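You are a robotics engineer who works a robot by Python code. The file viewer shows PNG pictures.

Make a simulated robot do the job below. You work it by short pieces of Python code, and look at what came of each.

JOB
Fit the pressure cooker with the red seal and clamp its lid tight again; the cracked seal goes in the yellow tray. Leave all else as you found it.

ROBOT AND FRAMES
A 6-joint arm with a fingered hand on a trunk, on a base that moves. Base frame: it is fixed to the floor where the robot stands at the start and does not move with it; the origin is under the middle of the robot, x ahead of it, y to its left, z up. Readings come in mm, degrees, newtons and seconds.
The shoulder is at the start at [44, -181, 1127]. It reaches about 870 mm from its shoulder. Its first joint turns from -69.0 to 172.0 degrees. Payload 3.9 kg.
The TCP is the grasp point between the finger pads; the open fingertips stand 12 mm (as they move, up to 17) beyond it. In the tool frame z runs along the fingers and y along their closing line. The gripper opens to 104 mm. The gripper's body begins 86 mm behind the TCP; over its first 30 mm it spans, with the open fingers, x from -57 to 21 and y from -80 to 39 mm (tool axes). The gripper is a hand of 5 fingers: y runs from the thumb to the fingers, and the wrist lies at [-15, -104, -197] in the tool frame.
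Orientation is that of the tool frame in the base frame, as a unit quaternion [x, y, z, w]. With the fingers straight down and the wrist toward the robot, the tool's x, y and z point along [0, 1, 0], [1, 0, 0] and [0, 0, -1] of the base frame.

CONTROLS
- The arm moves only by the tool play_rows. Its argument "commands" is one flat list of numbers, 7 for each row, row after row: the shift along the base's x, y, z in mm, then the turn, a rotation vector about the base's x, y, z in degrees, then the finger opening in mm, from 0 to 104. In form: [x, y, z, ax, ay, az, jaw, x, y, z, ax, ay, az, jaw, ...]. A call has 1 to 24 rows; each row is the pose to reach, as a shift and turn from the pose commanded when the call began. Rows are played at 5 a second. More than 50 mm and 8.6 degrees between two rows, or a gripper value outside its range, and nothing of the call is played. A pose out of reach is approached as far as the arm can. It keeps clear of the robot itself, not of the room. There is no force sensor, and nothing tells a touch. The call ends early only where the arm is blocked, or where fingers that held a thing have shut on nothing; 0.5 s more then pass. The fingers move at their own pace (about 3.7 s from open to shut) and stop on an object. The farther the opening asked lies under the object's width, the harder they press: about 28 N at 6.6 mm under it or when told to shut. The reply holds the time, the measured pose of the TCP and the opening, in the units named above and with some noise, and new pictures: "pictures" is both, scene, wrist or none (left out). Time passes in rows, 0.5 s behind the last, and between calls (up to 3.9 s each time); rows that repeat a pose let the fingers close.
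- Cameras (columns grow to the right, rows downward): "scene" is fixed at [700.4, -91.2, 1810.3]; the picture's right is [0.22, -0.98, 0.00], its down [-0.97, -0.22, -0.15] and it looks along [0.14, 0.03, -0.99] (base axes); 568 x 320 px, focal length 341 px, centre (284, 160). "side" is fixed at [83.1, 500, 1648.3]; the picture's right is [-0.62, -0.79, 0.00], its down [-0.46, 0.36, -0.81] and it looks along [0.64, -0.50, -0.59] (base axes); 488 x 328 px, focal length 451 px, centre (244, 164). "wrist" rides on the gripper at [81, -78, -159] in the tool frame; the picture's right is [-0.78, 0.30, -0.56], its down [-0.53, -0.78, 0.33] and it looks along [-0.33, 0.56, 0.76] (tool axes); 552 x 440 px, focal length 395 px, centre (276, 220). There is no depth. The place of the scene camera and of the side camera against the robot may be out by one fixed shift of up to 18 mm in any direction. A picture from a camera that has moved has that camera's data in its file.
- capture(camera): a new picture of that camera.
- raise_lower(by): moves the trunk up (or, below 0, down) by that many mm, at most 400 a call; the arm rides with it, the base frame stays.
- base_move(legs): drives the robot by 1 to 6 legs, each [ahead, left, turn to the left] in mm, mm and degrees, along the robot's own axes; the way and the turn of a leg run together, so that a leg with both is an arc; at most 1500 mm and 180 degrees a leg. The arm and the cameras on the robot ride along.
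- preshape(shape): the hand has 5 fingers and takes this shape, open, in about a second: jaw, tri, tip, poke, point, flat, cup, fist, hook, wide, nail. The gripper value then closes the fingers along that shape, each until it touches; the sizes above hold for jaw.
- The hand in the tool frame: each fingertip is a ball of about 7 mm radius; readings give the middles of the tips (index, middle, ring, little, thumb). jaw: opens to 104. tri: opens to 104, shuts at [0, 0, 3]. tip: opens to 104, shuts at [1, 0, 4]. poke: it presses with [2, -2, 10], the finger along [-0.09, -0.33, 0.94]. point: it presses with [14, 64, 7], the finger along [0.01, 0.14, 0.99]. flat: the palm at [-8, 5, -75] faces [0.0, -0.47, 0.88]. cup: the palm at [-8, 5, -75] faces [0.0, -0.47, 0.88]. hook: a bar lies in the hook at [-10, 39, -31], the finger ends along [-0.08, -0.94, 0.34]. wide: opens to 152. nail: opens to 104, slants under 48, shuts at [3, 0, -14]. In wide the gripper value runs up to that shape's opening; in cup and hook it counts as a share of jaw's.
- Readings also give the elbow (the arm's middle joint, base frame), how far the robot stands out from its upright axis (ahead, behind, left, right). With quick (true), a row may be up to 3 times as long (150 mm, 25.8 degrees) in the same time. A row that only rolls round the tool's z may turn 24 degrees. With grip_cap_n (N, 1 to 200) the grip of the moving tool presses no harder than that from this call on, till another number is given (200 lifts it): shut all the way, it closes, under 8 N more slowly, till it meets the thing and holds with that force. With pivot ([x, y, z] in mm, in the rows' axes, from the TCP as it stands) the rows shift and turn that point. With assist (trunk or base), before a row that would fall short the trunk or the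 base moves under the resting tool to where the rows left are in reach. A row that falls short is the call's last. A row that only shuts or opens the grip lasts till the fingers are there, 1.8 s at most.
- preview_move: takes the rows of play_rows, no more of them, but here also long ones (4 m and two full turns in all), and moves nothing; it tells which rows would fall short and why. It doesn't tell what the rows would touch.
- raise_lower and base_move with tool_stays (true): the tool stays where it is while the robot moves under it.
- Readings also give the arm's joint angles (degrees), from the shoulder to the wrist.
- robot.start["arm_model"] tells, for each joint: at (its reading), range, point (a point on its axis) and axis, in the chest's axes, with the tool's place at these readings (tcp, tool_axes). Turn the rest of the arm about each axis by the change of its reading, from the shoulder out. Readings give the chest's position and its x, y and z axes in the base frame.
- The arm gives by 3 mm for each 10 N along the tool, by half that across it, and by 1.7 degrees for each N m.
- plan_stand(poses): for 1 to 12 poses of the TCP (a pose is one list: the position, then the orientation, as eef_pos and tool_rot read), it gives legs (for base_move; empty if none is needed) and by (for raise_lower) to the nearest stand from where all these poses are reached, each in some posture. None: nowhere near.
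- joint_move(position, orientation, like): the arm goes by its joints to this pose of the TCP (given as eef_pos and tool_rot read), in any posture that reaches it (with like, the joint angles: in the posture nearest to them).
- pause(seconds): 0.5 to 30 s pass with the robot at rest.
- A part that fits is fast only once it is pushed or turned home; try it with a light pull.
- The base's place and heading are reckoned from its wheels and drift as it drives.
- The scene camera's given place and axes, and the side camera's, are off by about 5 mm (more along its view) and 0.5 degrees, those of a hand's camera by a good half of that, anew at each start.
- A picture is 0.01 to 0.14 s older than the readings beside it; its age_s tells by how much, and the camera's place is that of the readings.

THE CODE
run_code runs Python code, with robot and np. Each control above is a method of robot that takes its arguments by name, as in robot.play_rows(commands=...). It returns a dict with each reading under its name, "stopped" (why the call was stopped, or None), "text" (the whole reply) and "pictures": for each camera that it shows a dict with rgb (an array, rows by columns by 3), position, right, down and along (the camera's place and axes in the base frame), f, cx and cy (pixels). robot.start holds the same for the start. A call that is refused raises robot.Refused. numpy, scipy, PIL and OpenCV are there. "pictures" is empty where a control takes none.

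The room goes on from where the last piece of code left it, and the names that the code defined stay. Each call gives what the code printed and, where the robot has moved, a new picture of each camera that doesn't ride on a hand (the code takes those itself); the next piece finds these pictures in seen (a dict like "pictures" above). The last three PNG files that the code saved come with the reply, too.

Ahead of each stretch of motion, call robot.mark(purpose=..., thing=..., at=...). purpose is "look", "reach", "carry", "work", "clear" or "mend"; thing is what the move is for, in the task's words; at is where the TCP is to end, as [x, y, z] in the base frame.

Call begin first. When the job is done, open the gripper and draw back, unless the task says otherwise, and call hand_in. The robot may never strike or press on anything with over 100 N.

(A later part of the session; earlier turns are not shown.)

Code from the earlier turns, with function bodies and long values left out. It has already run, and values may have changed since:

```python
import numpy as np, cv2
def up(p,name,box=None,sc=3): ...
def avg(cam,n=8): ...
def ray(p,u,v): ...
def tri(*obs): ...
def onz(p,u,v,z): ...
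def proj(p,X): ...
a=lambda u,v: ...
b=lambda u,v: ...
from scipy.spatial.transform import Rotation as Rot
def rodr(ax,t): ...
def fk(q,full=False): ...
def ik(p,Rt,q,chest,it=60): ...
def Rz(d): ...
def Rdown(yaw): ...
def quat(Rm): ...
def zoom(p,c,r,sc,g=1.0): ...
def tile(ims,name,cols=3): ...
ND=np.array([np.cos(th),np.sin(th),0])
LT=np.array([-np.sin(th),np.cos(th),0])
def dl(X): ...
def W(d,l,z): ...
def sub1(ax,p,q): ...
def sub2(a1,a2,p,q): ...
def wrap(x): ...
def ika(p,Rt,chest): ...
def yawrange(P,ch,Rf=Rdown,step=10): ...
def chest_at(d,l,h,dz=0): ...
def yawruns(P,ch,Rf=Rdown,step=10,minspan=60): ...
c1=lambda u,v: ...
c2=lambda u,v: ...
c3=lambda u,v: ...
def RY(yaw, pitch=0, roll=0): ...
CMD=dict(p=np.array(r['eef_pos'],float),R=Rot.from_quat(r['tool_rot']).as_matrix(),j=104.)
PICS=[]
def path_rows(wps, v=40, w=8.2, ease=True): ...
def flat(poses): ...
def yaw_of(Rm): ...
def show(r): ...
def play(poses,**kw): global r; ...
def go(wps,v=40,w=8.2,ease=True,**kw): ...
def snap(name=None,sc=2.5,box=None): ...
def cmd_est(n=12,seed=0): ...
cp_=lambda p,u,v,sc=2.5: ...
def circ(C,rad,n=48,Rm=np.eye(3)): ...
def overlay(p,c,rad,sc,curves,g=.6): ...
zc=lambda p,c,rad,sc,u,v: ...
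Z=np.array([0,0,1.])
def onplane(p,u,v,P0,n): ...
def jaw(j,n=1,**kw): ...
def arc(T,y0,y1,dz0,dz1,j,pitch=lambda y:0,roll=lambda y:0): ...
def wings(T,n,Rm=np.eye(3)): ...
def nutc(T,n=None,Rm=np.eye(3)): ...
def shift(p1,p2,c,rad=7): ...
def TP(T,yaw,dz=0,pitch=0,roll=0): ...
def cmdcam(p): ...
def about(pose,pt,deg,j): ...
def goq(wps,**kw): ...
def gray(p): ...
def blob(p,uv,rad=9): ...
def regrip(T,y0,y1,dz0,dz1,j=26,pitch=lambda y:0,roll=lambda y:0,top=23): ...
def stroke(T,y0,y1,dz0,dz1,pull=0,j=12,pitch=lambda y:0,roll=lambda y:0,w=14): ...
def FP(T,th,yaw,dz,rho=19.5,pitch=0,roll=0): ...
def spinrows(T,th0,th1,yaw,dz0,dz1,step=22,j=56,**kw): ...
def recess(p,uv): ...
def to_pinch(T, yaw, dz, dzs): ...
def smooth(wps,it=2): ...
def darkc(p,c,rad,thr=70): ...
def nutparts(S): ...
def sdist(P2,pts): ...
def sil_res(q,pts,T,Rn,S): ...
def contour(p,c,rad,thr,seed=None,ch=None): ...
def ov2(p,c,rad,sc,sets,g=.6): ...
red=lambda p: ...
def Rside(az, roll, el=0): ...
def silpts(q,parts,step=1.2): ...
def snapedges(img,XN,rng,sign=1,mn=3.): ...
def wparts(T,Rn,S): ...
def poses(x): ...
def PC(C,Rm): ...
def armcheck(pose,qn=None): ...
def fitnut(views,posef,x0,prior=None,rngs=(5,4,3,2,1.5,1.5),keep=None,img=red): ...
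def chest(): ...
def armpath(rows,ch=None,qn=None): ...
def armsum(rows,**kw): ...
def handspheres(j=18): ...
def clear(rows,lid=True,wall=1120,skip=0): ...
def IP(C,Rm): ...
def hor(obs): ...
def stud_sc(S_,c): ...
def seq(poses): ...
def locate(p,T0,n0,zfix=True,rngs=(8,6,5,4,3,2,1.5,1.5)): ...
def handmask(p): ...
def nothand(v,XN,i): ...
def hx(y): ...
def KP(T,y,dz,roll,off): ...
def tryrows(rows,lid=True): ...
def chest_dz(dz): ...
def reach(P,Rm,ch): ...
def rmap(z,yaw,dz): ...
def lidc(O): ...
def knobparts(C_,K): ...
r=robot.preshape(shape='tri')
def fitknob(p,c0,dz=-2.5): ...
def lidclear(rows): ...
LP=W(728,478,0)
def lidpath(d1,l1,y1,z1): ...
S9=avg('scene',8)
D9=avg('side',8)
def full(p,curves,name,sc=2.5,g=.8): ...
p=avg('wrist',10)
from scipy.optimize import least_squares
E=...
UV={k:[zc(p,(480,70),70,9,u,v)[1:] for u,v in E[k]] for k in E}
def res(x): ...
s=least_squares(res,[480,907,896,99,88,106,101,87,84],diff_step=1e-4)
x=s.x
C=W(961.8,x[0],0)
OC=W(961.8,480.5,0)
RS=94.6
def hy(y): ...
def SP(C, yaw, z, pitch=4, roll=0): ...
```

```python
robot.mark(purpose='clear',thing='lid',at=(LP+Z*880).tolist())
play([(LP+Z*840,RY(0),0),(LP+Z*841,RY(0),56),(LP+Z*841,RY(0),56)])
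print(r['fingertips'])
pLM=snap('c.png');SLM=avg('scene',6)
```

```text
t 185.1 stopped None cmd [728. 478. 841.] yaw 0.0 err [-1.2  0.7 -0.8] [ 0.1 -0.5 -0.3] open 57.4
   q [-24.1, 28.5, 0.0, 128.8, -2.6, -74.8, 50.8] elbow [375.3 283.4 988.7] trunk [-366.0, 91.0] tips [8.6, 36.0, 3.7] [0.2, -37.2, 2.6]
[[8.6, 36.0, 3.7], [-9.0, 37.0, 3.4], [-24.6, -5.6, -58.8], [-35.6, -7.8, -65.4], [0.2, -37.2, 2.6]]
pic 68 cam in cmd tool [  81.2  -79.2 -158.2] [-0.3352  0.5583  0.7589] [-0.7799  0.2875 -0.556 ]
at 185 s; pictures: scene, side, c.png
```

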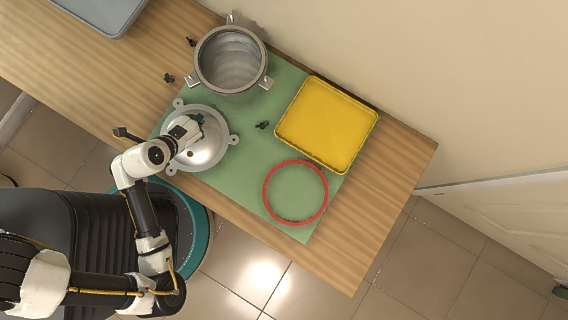

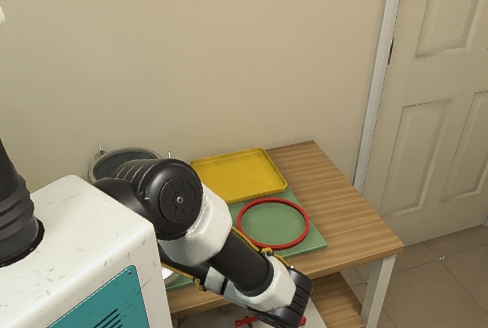

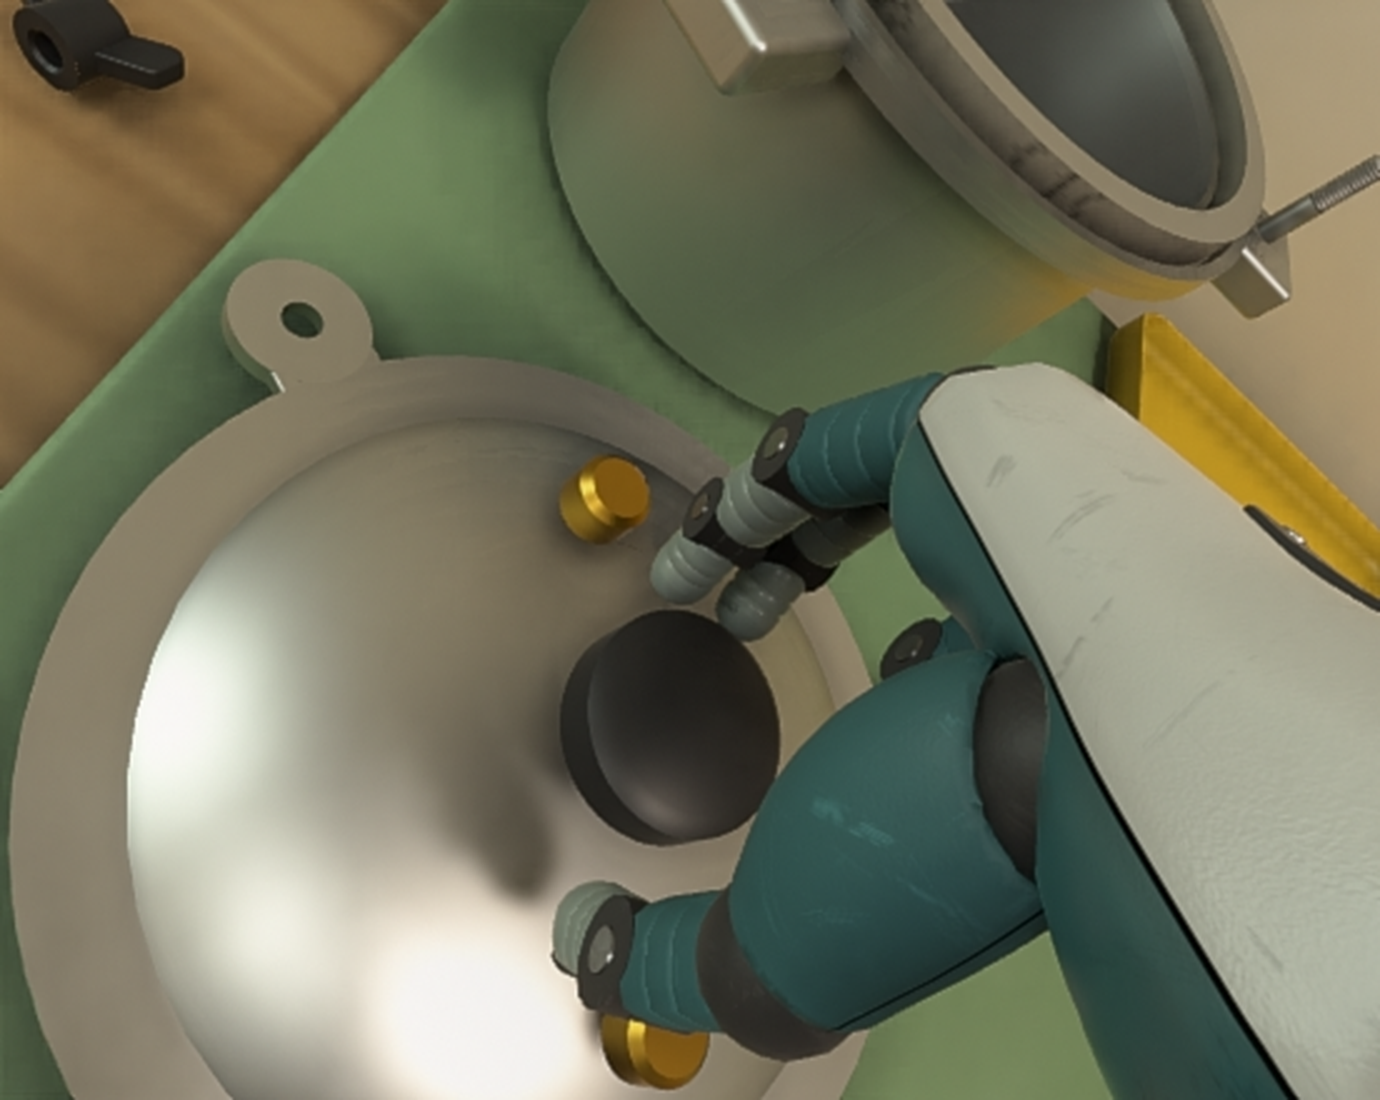

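```python
YS=-65
robot.mark(purpose='reach',thing='cracked seal',at=SP(OC,YS,905)[0].tolist())
wp=[(LP+Z*885,RY(0),56,25),(W(745,520,955),RY(-15),56),(W(870,570,977),RY(YS+15,2),22),(*SP(OC,YS,950),22,25),(*SP(OC,YS,925),22,18)]
rows=path_rows(smooth(wp));tryrows(rows,False)
play(rows);print(r['fingertips'])
p=snap();full(p,[circ(OC+Z*906,99.5,72),circ(OC+Z*906,89.5,72),circ(OC+Z*898,105,72),np.array([W(1066.2,536.5,930.7),W(858.3,541.3,929),W(961,361.2,930.8)])],'c.png')
```

```text
13 {'pot': (15, 0), 'wall': (137, 27), 'floor': (69, 0), 'lugs': (39, 5)} maxerr 0.0 q [40, 4, 0, 67, -39, -105, 83] elbow [ 584.  566. 1024.] fore [ 846.  712. 1078.] wrist [ 858.  667. 1118.] minq5 77 dq [12. 11.  0. 10. 11. 14.  8.] q2max 34.0 every row is in reach
fingertips at the last pose, as now be
t 188.9 stopped None cmd [921.7 566.4 928.2] yaw -65.0 err [1.  0.5 0.3] [-0.1  0.1 -0.2] open 21.4
   q [39.6, 4.4, 0.0, 68.1, -39.5, -105.4, 82.5] elbow [ 584.5  567.4 1022. ] trunk [-366.0, 91.0] tips [8.6, 18.6, 3.4] [0.1, -18.6, 3.4]
[[8.6, 18.6, 3.4], [-9.2, 17.7, 4.0], [-25.6, -7.4, -54.0], [-37.8, -8.7, -61.8], [0.1, -18.6, 3.4]]
pic 69 cam in cmd tool [  81.1  -77.3 -158.6] [-0.3358  0.558   0.759 ] [-0.7773  0.2909 -0.5578]
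at 189 s; pictures: scene, side, c.png
```

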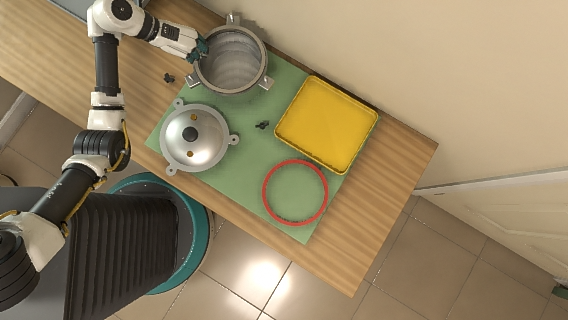

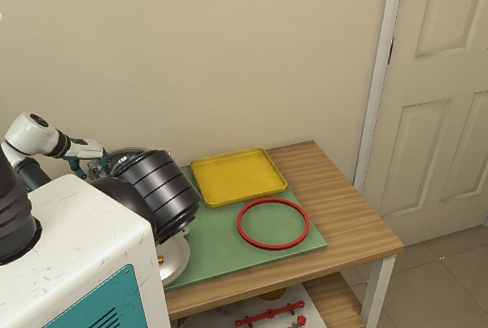

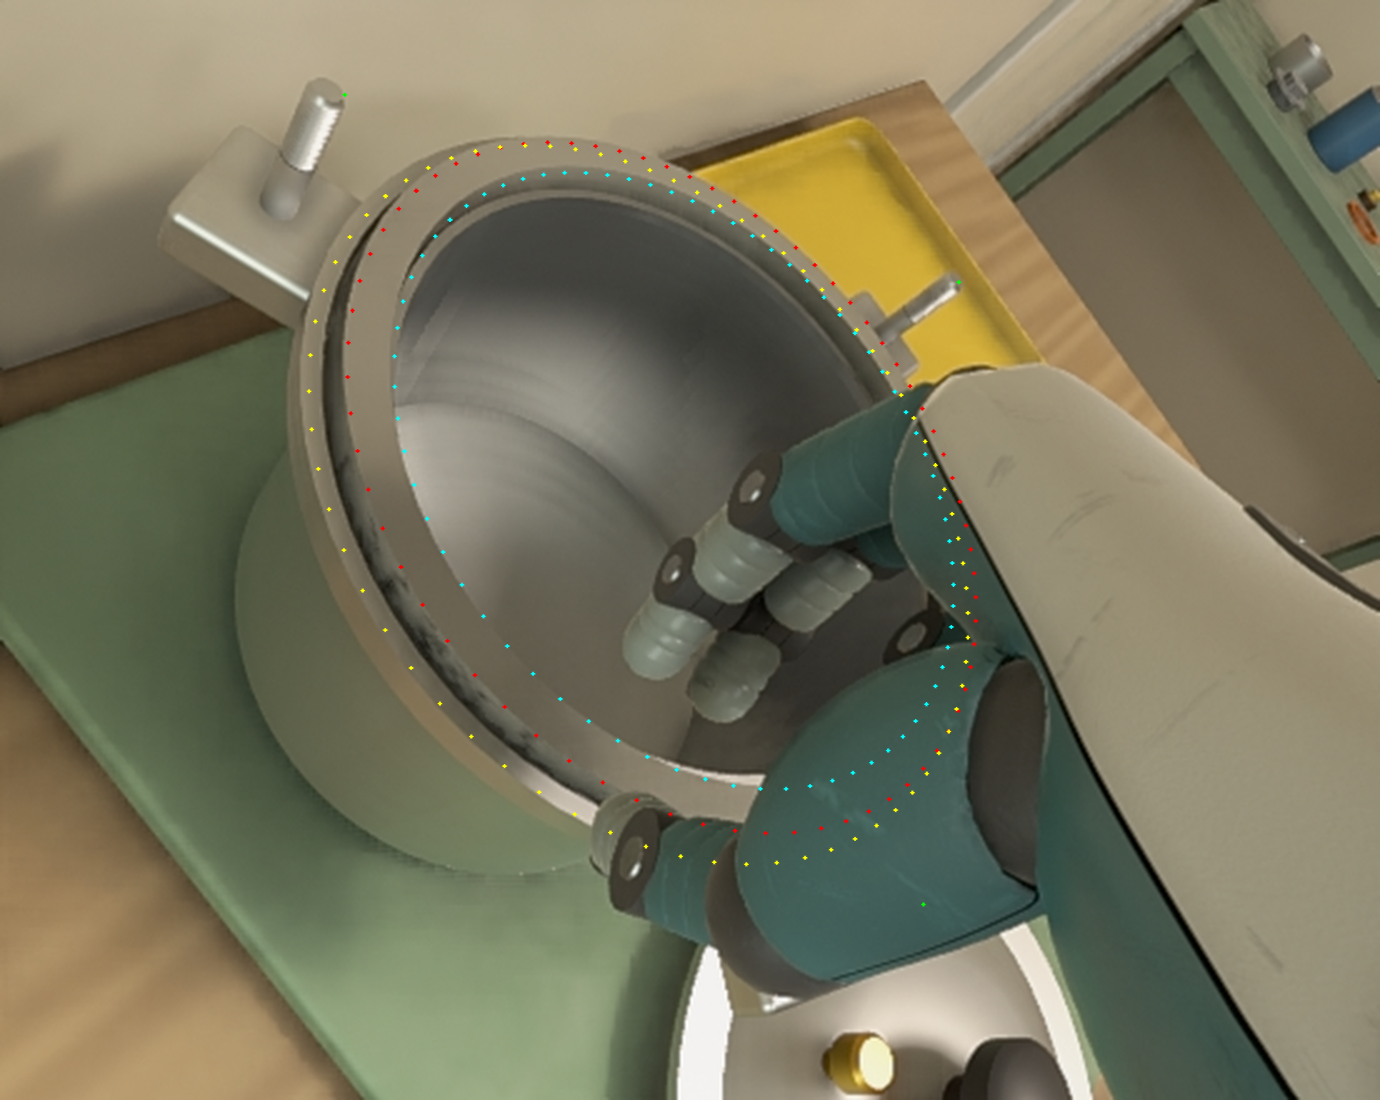

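```python
p=avg('wrist',10);p['cmd']=dict(CMD);pS0=p
zoom(p,(185,120),80,8,.8).save('a.png');zoom(p,(215,255),100,7,.8).save('b.png');zoom(p,(315,110),80,8,.8).save('c.png')
```

```text
at 189 s; pictures: a.png, b.png, c.png
```

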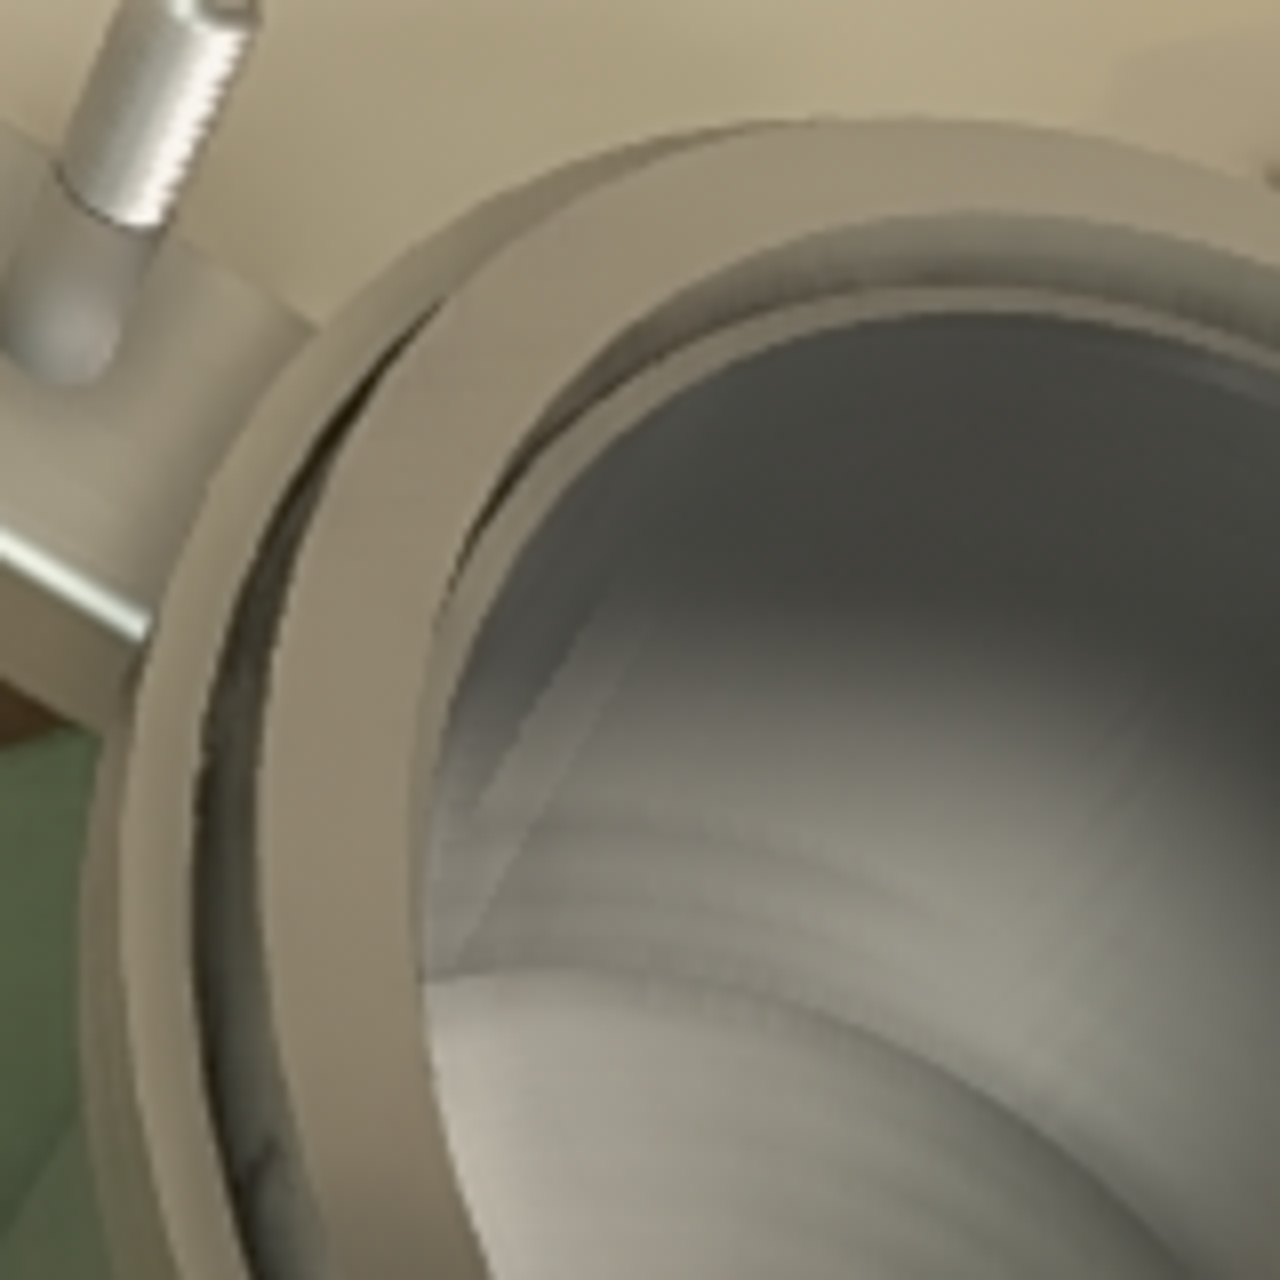

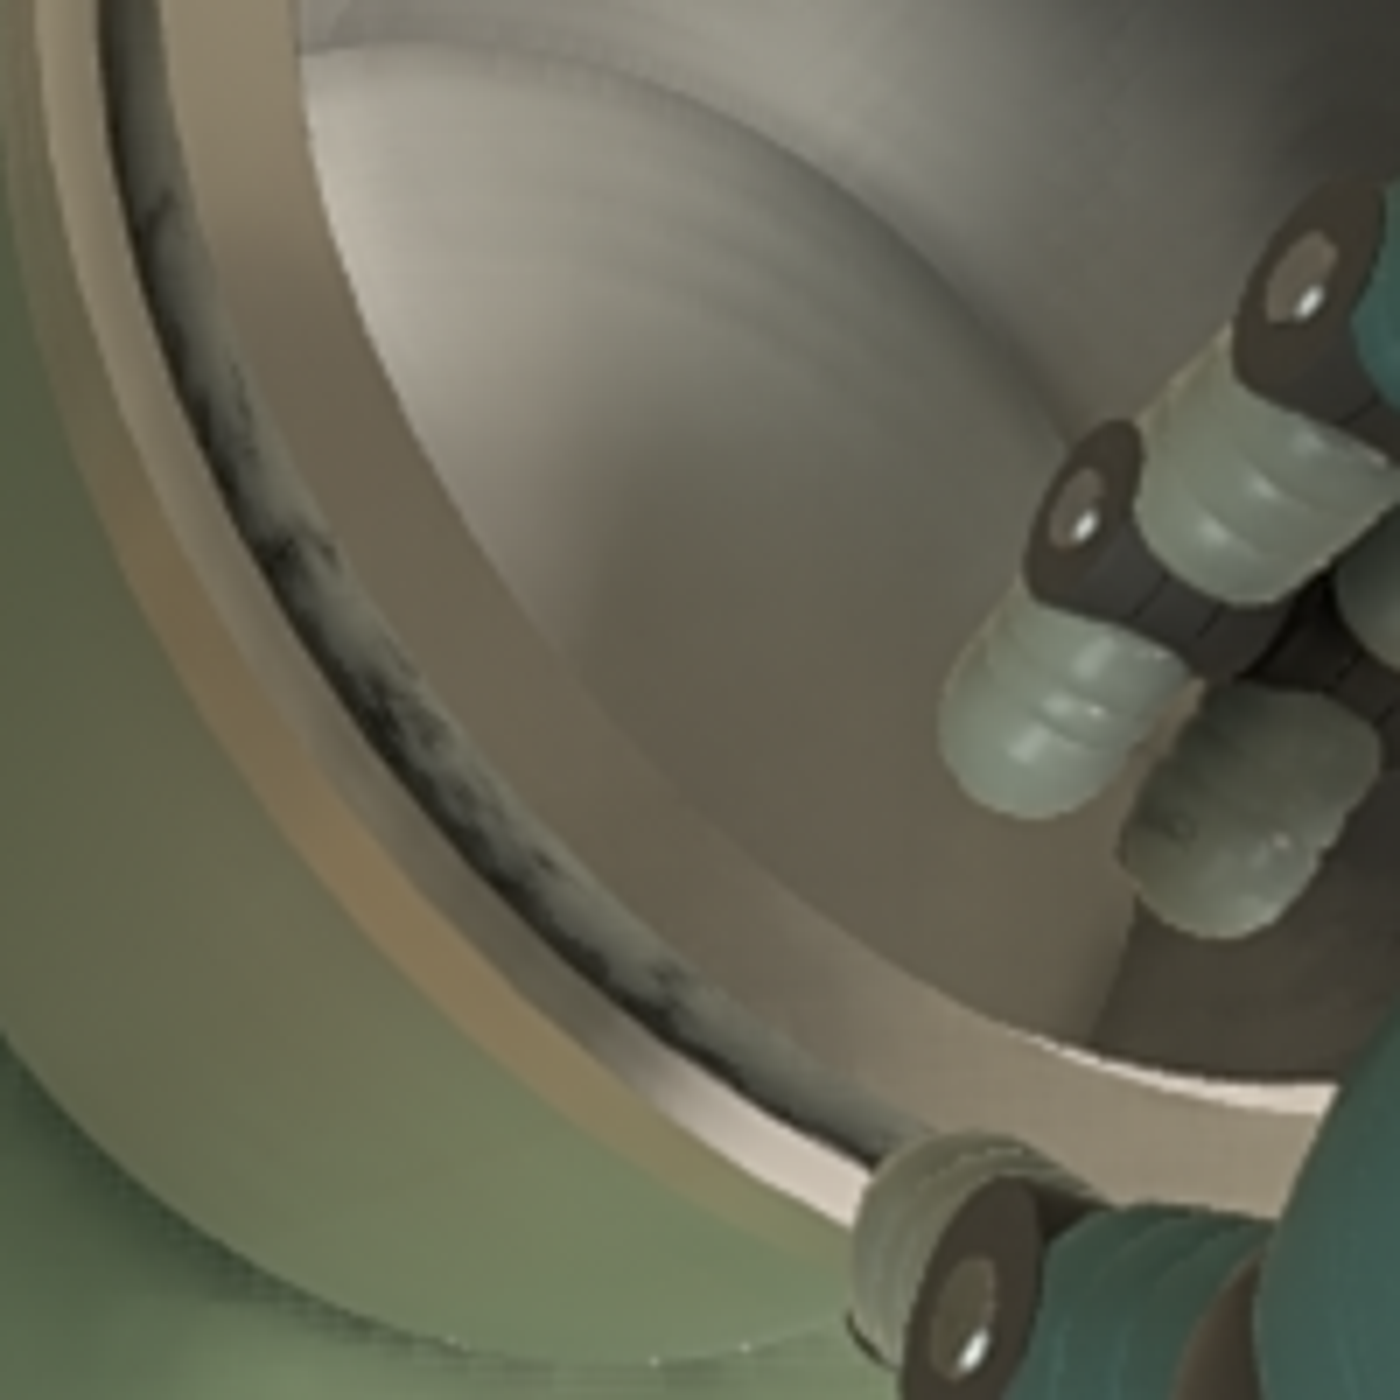

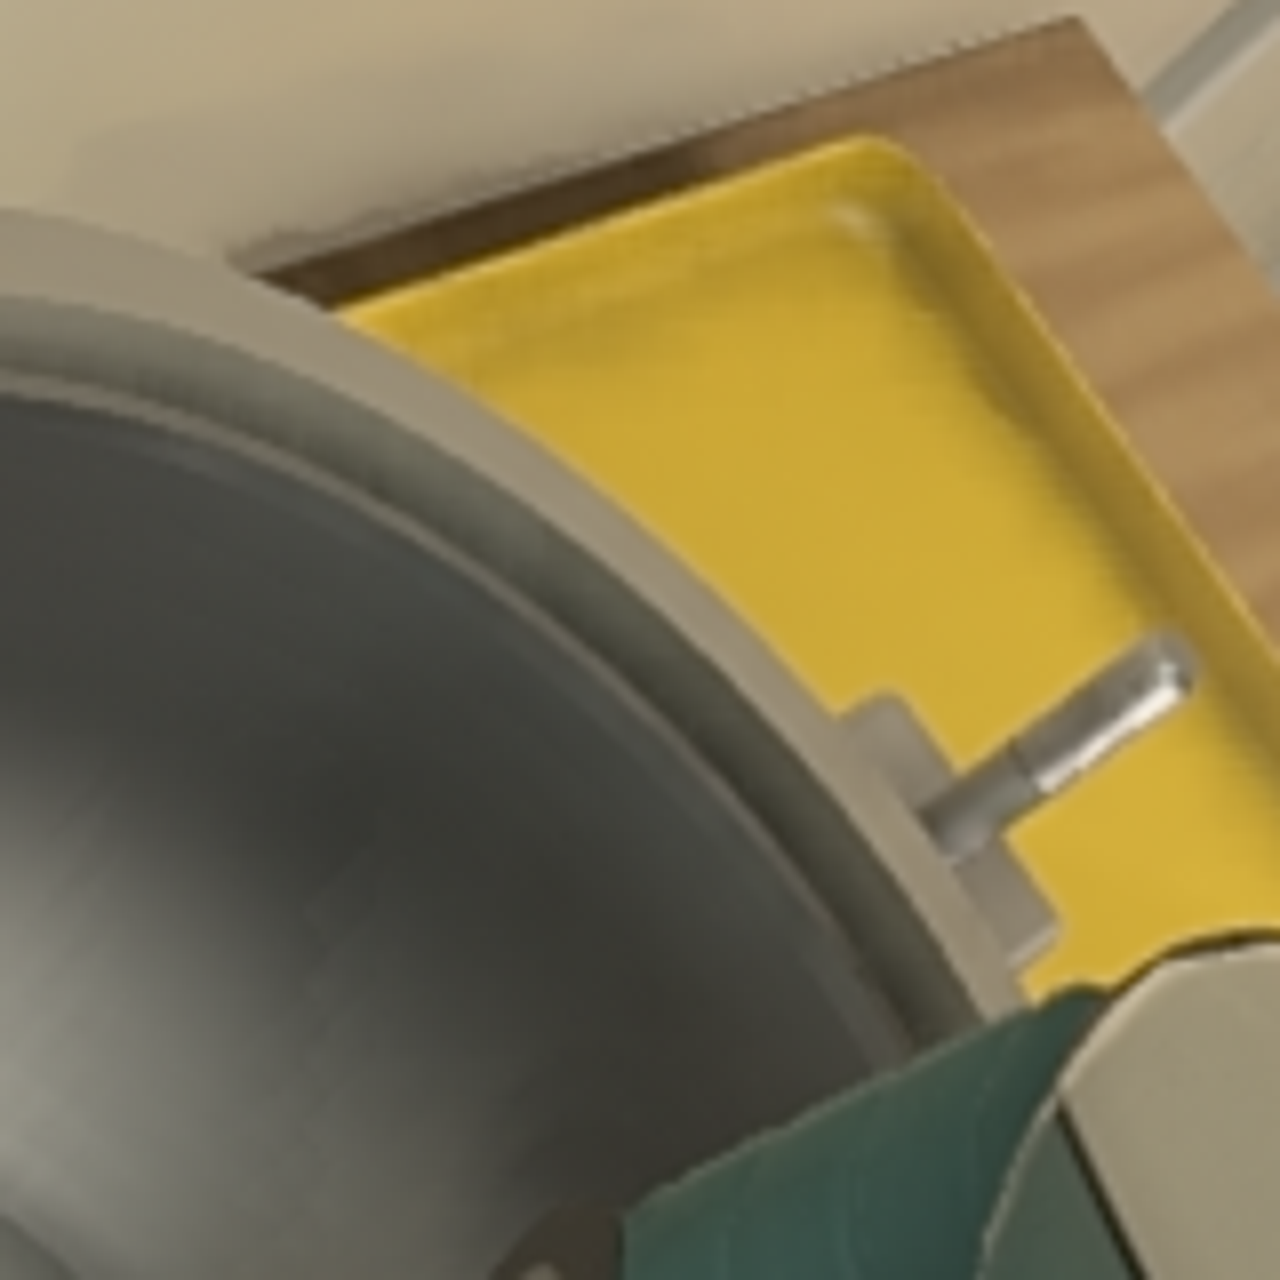

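```python
Ea=dict(so=[(900,119),(1100,138),(1250,183),(600,190),(445,302),(340,445),(275,640),(256,820),(275,1050)],si=[(980,211),(1200,245),(800,240),(650,315),(520,445),(440,610),(412,850),(435,1090),(490,1275)],ro=[(600,160),(450,225),(320,330),(215,470),(150,630),(120,860),(140,1100),(180,1275)],go=[(420,320),(300,460),(225,640),(192,860),(205,1080),(248,1275)],gi=[(980,287),(1200,320),(800,307),(650,368),(540,455),(470,555)],ri=[(980,311),(1200,345),(800,335),(650,407),(540,520),(460,680)])
Eb=dict(so=[(185,170),(340,570),(480,780),(650,945),(800,1055)],si=[(320,185),(420,445),(550,640),(750,860),(1000,1030),(1150,1088),(1310,1115)],go=[(130,240),(260,565),(400,775),(600,990),(860,1165)],ro=[(90,300),(200,585),(600,1055),(740,1165),(845,1222)],ri=[(1100,1055),(1200,1075),(1320,1083)])
Ec=dict(so=[(335,315),(600,488),(835,715),(1025,990)],si=[(200,340),(400,430),(600,570),(800,770),(985,1020)],ri=[(200,440),(400,535),(600,690),(800,925)])
UV2={k:[] for k in UV}
for E_,c_,rad,sc in((Ea,(185,120),80,8),(Eb,(215,255),100,7),(Ec,(315,110),80,8)):
    for k in E_:UV2[k]+=[zc(p,c_,rad,sc,u,v)[1:] for u,v in E_[k]]
def cres(p,uv,C,rad,n=Z):
    uv=np.array(uv,float)
    def f(uv):
        d=p['along']+np.outer((uv[:,0]-p['cx'])/p['f'],p['right'])+np.outer((uv[:,1]-p['cy'])/p['f'],p['down'])
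        X=p['position']+d*(((C-p['position'])@n)/(d@n))[:,None];return np.linalg.norm(X-C,axis=1)-rad
    f0=f(uv);g=np.hypot(f(uv+[.05,0])-f0,f(uv+[0,.05])-f0)/.05
    return f0/g
def rotcam(p,rv,dp=0):
    q=dict(p);M=Rot.from_rotvec(np.radians(rv)).as_matrix()
    for k in('right','down','along'):q[k]=M@p[k]
    q['position']=p['position']+dp;return q
def res(x,two=True):
    out=[]
    for pp,U,rv in ((pS0,UV2,x[12:15]),(PICS[67],UV,x[15:18]))[:2 if two else 1]:
        q=rotcam(pp,rv)
        for i,k in enumerate(UV):
            C=W(x[0],x[1],x[2]) if k[0]!='s' else W(x[0]+x[3],x[1]+x[4],x[2]+x[5])
            out+=list(cres(q,U[k],C,x[6+i]))
    return np.r_[out,x[12:18]*2]
x0=np.r_[962,481,898,0,0,8,99.5,89.5,105,101,88,85,np.zeros(6)]
s=least_squares(res,x0);print(s.x.round(2),np.abs(s.fun).max(),s.fun.std())
x=s.x;q=rotcam(pS0,x[12:15])
print(dl(onz(*zc(q,(315,110),80,8,1170,665),930)),dl(onz(*cp_(q,325,90),930)))
print(dl(onz(*zc(pS0,(315,110),80,8,1170,665),930)),dl(onz(*cp_(pS0,325,90),930)))
print(dl(tri(zc(q,(315,110),80,8,1170,665),cp_(rotcam(PICS[65],x[15:18]),1360,176))[0]))
```

```text
[ 9.6232e+02  4.8029e+02  8.9811e+02 -5.8000e-01  6.0000e-01  8.5500e+00
  9.9720e+01  8.9370e+01  1.0562e+02  1.0120e+02  8.8240e+01  8.5410e+01
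  2.0000e-02  4.3000e-01  0.0000e+00  1.0000e-01  2.0000e-01 -5.0000e-02] 2.5618177931129433 0.5391575976289231
[960.9 361.5 930. ] [1067.   539.7  930. ]
[962.  363.2 930. ] [1068.5  539.5  930. ]
[961.  360.  928.8]
at 189 s; pictures: none, as the robot has not moved
```

```python
SC=W(961.7,480.4,0)
go([(*SP(SC,YS,912,2.5),15,9),(*SP(SC,YS,904.0,2.5),15,5)]);print(r['fingertips'])
p1=snap()
jaw(0,3,grip_cap_n=20);print(r['fingertips'])
p2=snap('c.png')
tile([zoom(p1,(260,290),70,5,.8),zoom(p2,(260,290),70,5,.8)],'b.png',2)
```

```text
t 190.1 stopped None cmd [921.7 566.3 907.2] yaw -65.0 err [ 1.4 -0.   1.3] [-0.4 -0.4 -0.4] open 13.3
   q [38.6, 4.8, 0.0, 66.8, -37.3, -103.5, 84.5] elbow [ 579.2  562.2 1016.4] trunk [-366.0, 91.0] tips [9.8, 15.0, 4.8] [-0.4, -15.8, 3.4]
[[9.8, 15.0, 4.8], [-9.2, 14.9, 4.3], [-25.6, -7.4, -54.0], [-36.4, -8.3, -62.1], [-0.4, -15.8, 3.4]]
pic 70 cam in cmd tool [  82.1  -77.9 -160. ] [-0.3358  0.5579  0.759 ] [-0.779   0.2886 -0.5567]
t 191.5 stopped None cmd [921.7 566.3 907.2] yaw -65.0 err [ 0.4 -1.7  2.3] [-0.4 -0.4 -0.4] open 5.6
   q [38.7, 4.8, 0.0, 66.8, -37.4, -103.6, 84.5] elbow [ 579.   563.  1021.7] trunk [-366.0, 91.0] tips [9.9, 9.4, 3.7] [-0.2, -9.8, 1.5]
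[[9.9, 9.4, 3.7], [-8.6, 11.3, 4.3], [-25.1, -7.0, -62.5], [-36.9, -8.0, -66.8], [-0.2, -9.8, 1.5]]
pic 71 cam in cmd tool [  80.9  -78.4 -159.8] [-0.3355  0.56    0.7575] [-0.7795  0.2866 -0.5571]
at 192 s; pictures: scene, side, c.png, b.png
```

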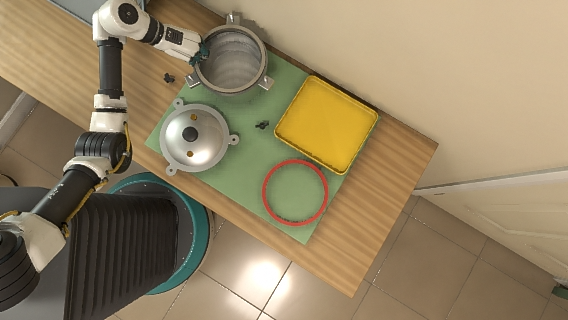

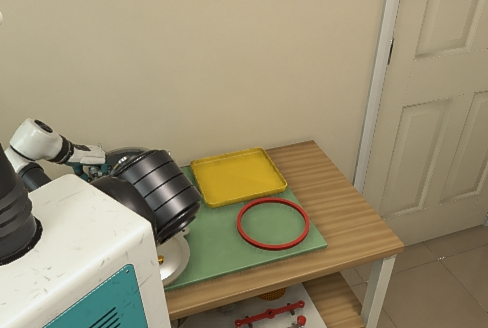

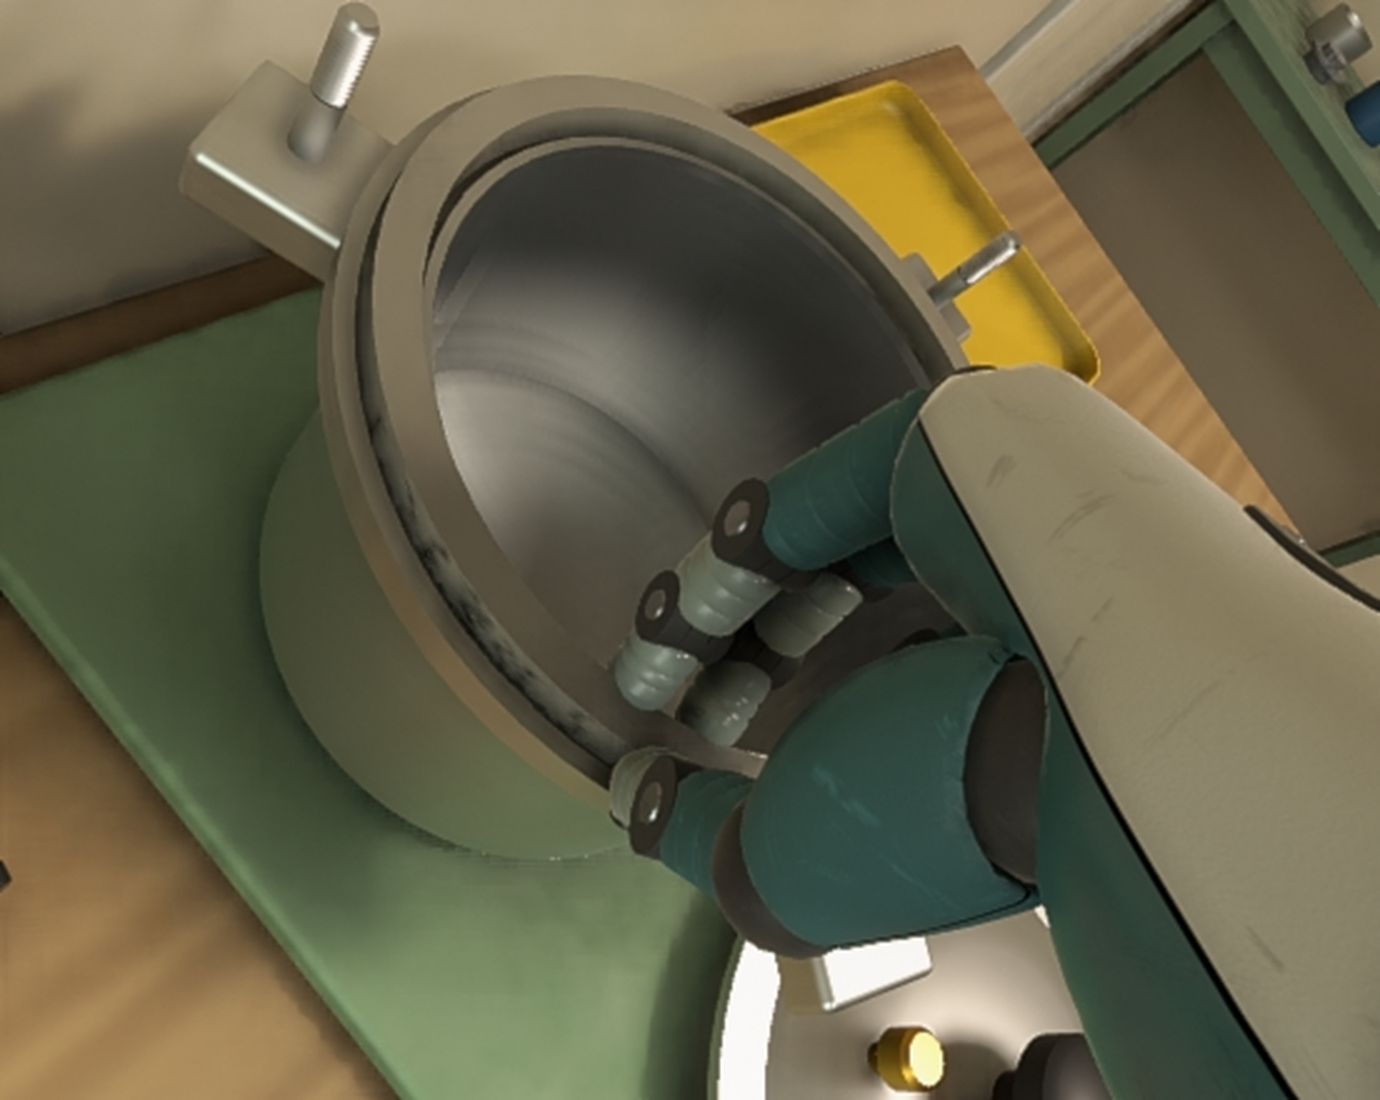

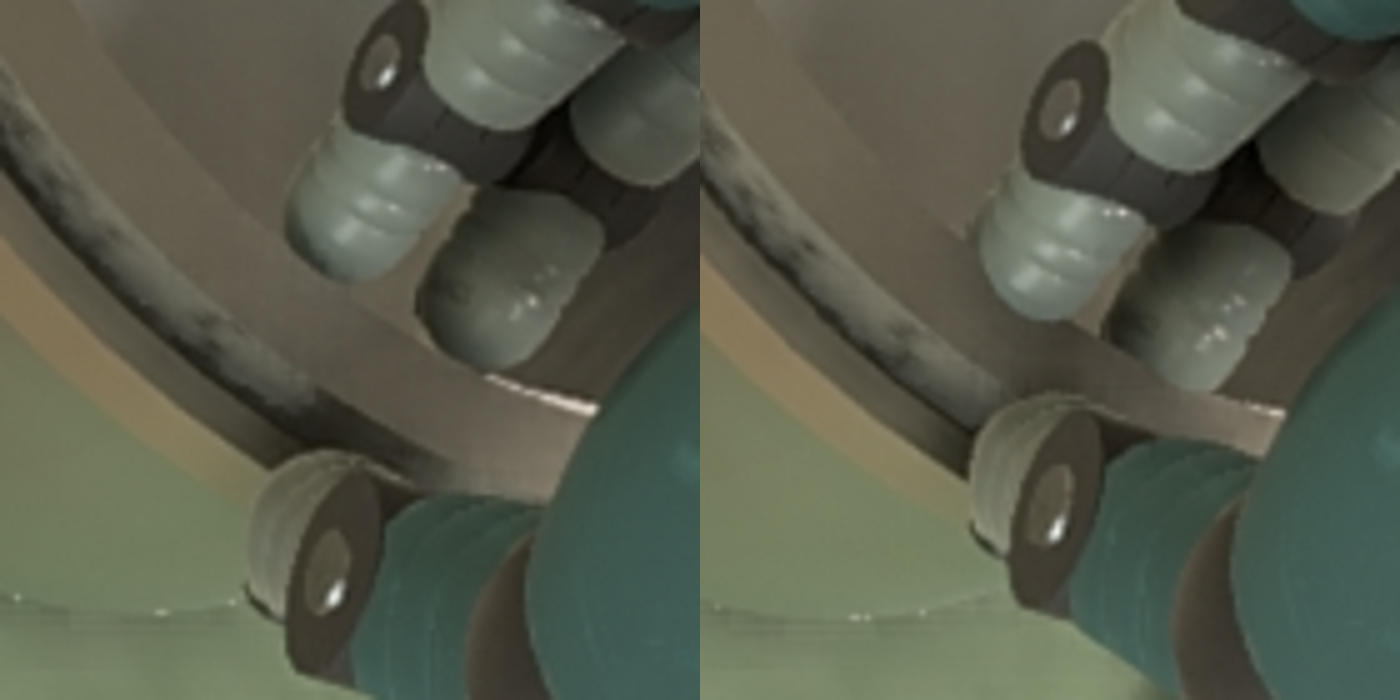

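```python
TRC=W(965,150,0)
robot.mark(purpose='carry',thing='cracked seal',at=SP(TRC,YS,786)[0].tolist())
go([(*SP(SC,YS,924,2.5),0,7)]);print(r['fingertips'])
p3=snap('c.png')
```

```text
t 192.6 stopped None cmd [921.7 566.3 927.2] yaw -65.0 err [ 1.8  0.3 -0.7] [-0.1  0.  -0.3] open 5.2
   q [39.7, 4.9, 0.0, 68.5, -37.6, -105.9, 82.4] elbow [ 584.1  564.2 1024.1] trunk [-366.0, 91.0] tips [9.9, 9.4, 3.7] [-1.2, -8.7, 1.9]
[[9.9, 9.4, 3.7], [-9.7, 9.9, 4.0], [-24.9, -3.9, -64.5], [-37.0, -6.2, -69.5], [-1.2, -8.7, 1.9]]
pic 72 cam in cmd tool [  81.3  -77.4 -157.4] [-0.3383  0.5581  0.7577] [-0.7752  0.2912 -0.5607]
at 193 s; pictures: scene, side, c.png
```

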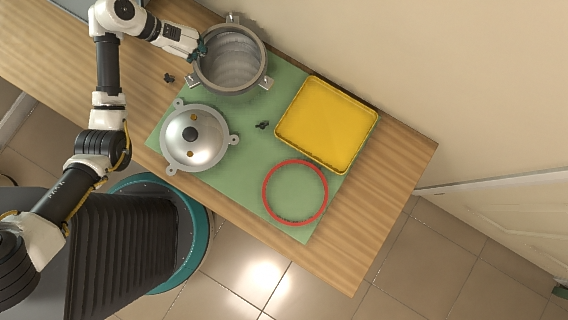

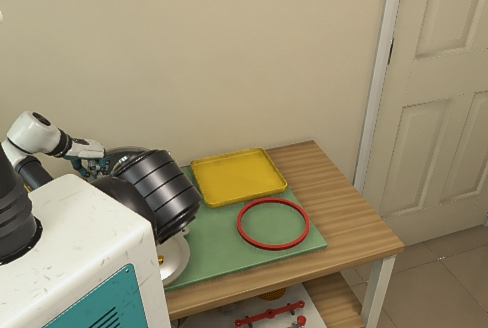

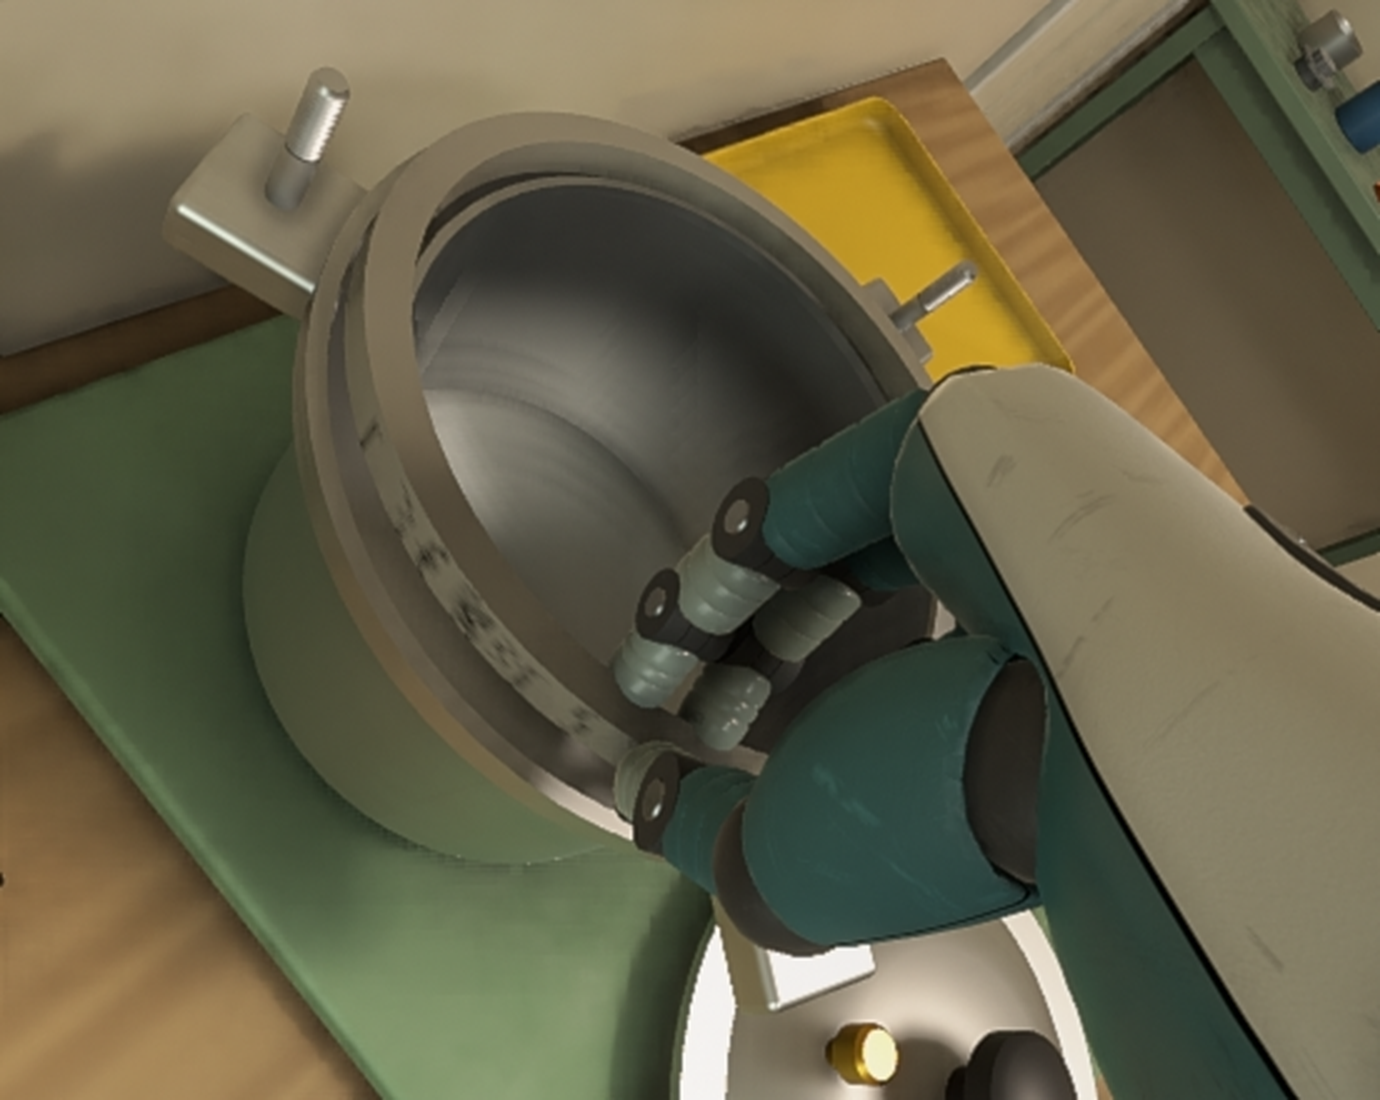

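```python
go([(*SP(SC,YS,935,9),0,7),(*SP(SC+ND*3,YS,962,11),0,12)],w=4);print(r['fingertips'])
p4=snap('c.png')
```

```text
t 194.1 stopped None cmd [924.5 566.7 965.1] yaw -65.0 err [1.7 1.2 1. ] [-0.   0.1 -0.4] open 5.6
   q [42.0, 2.6, 0.0, 67.2, -48.3, -105.9, 80.1] elbow [ 585.9  582.2 1031.8] trunk [-366.0, 91.0] tips [9.4, 10.1, 4.6] [-0.9, -8.3, 1.8]
[[9.4, 10.1, 4.6], [-8.6, 10.8, 4.1], [-24.9, -3.9, -64.5], [-36.7, -4.7, -69.8], [-0.9, -8.3, 1.8]]
pic 73 cam in cmd tool [  82.1  -78.4 -158.6] [-0.3408  0.5523  0.7608] [-0.7768  0.2903 -0.5589]
at 194 s; pictures: scene, side, c.png
```

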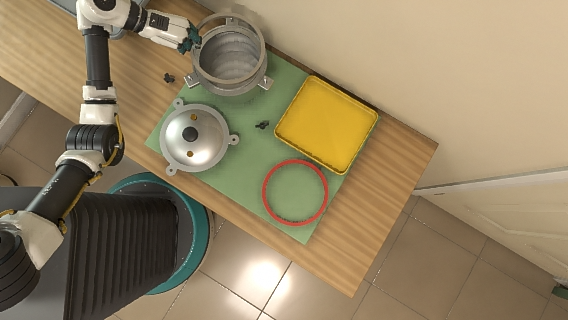

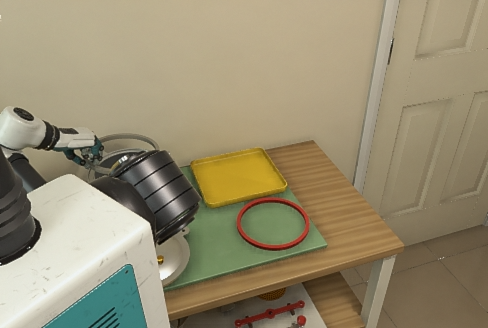

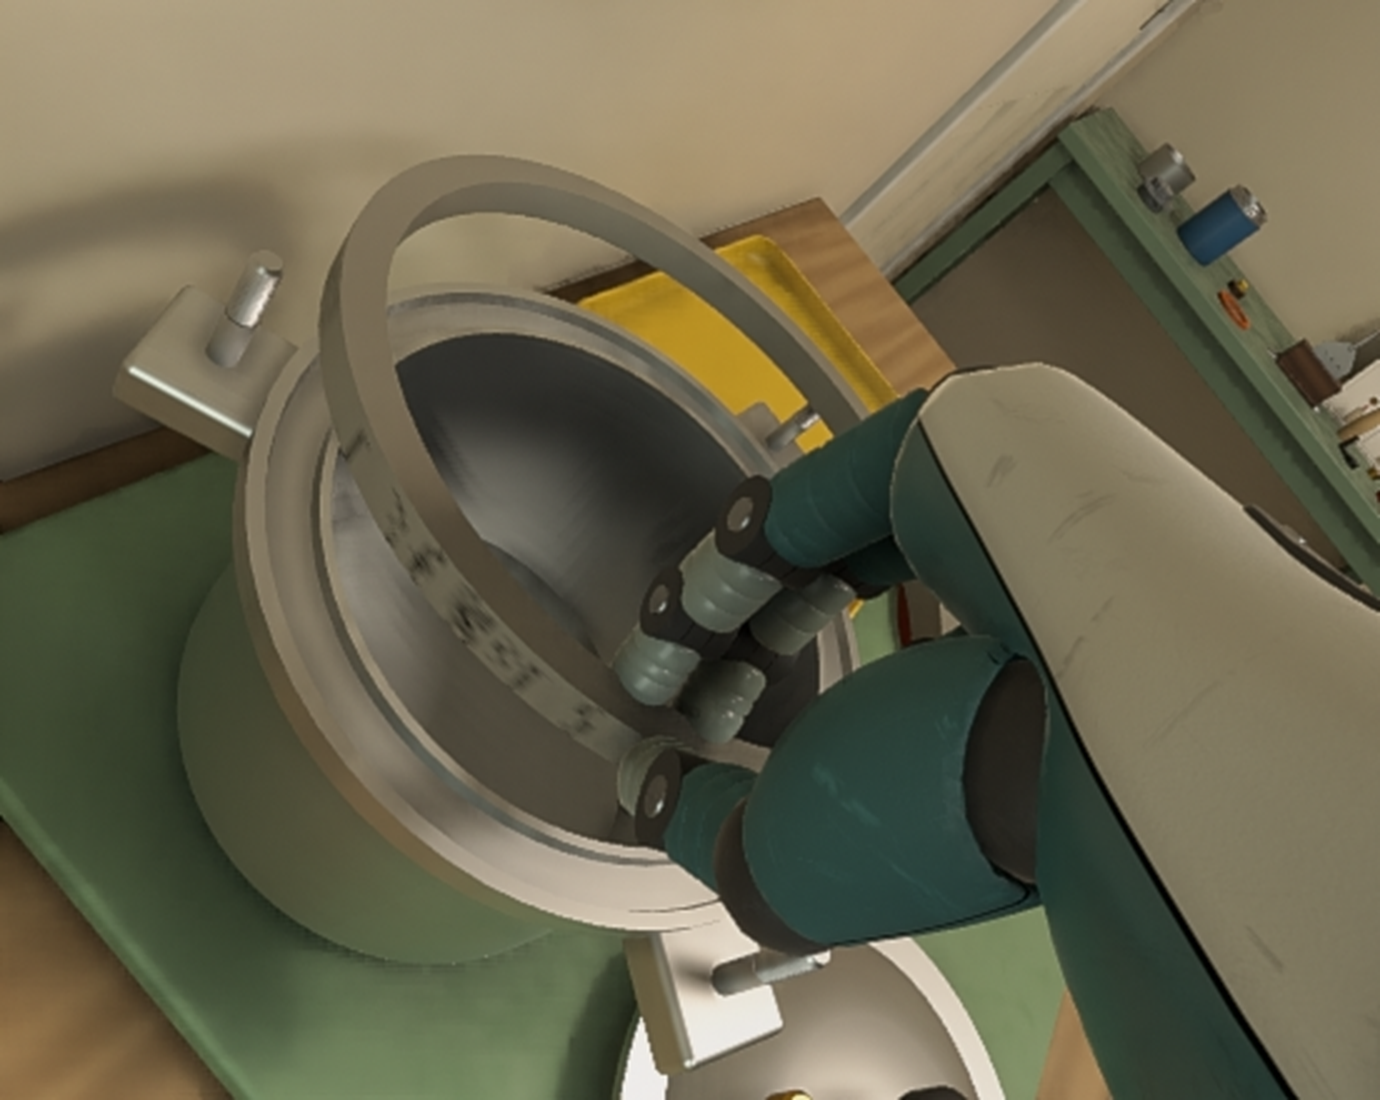

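```python
RO,RI,HS=99.7,89.4,12.
def ringpose(x):
    Rm=Rot.from_rotvec(np.radians(ND*x[3]+LT*x[4])).as_matrix();return W(*x[:3]),Rm
def fitring(p,E,x0,fith=False):
    def f(x):
        C,Rm=ringpose(x);n=Rm[:,2];o=[];h=x[5] if fith else HS
        for k,uv in E.items():
            if len(uv):o+=list(cres(p,uv,C-n*(h if k[0]=='b' else 0),RO if k[1]=='o' else RI,n))
        return np.array(o)
    s=least_squares(f,np.r_[x0,HS] if fith else x0,loss='soft_l1');return s.x,s.fun.std()
def ringcurves(x,n=72):
    C,Rm=ringpose(x);return [circ(C,RO,n,Rm),circ(C,RI,n,Rm),circ(C-Rm[:,2]*HS,RO,n,Rm),circ(C-Rm[:,2]*HS,RI,n,Rm)]
c25=lambda L:[cp_(None,u,v)[1:] for u,v in L]
E4=dict(so=c25([(480,155),(400,180),(350,255),(340,340),(365,440),(430,555),(520,655),(600,716),(600,181),(700,243),(800,338),(870,420)]),si=c25([(490,183),(420,212),(390,280),(397,365),(440,480),(490,545),(600,212),(700,275),(800,372)]),bi=c25([(490,212),(600,240),(700,305),(790,403)]),bo=c25([(320,330),(345,450),(420,590),(510,690),(600,757)]))
x4,e=fitring(p4,E4,[964,480,960,0,0],True);print(x4.round(1),e)
full(p4,ringcurves(x4),'c.png')
S=avg('scene',8);zoom(S,(326,125),60,8,.8).save('a.png')
for u,v in((781,187),(949,283),(858,439),(683,330)):print(dl(onz(*cp_(S9,u,v),795))-[8,13,0])
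print(dl(onz(*zc(pS0,(315,110),80,8,890,125),795)),dl(onz(*cp_(p2,1105,372),795)),dl(onz(*cp_(p2,897,76),795)),dl(onz(*cp_(PICS[68],1150,308),795)))
```

```text
[ 9.715e+02  4.783e+02  9.465e+02  4.900e+00 -3.000e-01  1.070e+01] 1.8753966904335952
[1087.1  274.2  795. ]
[1088.9   34.8  795. ]
[863.9  33.4 795. ]
[867.7 282.1 795. ]
[1088.    39.8  795. ] [859.5  47.2 795. ] [1087.5   45.8  795. ] [1081.4  281.5  795. ]
at 194 s; pictures: c.png, a.png
```

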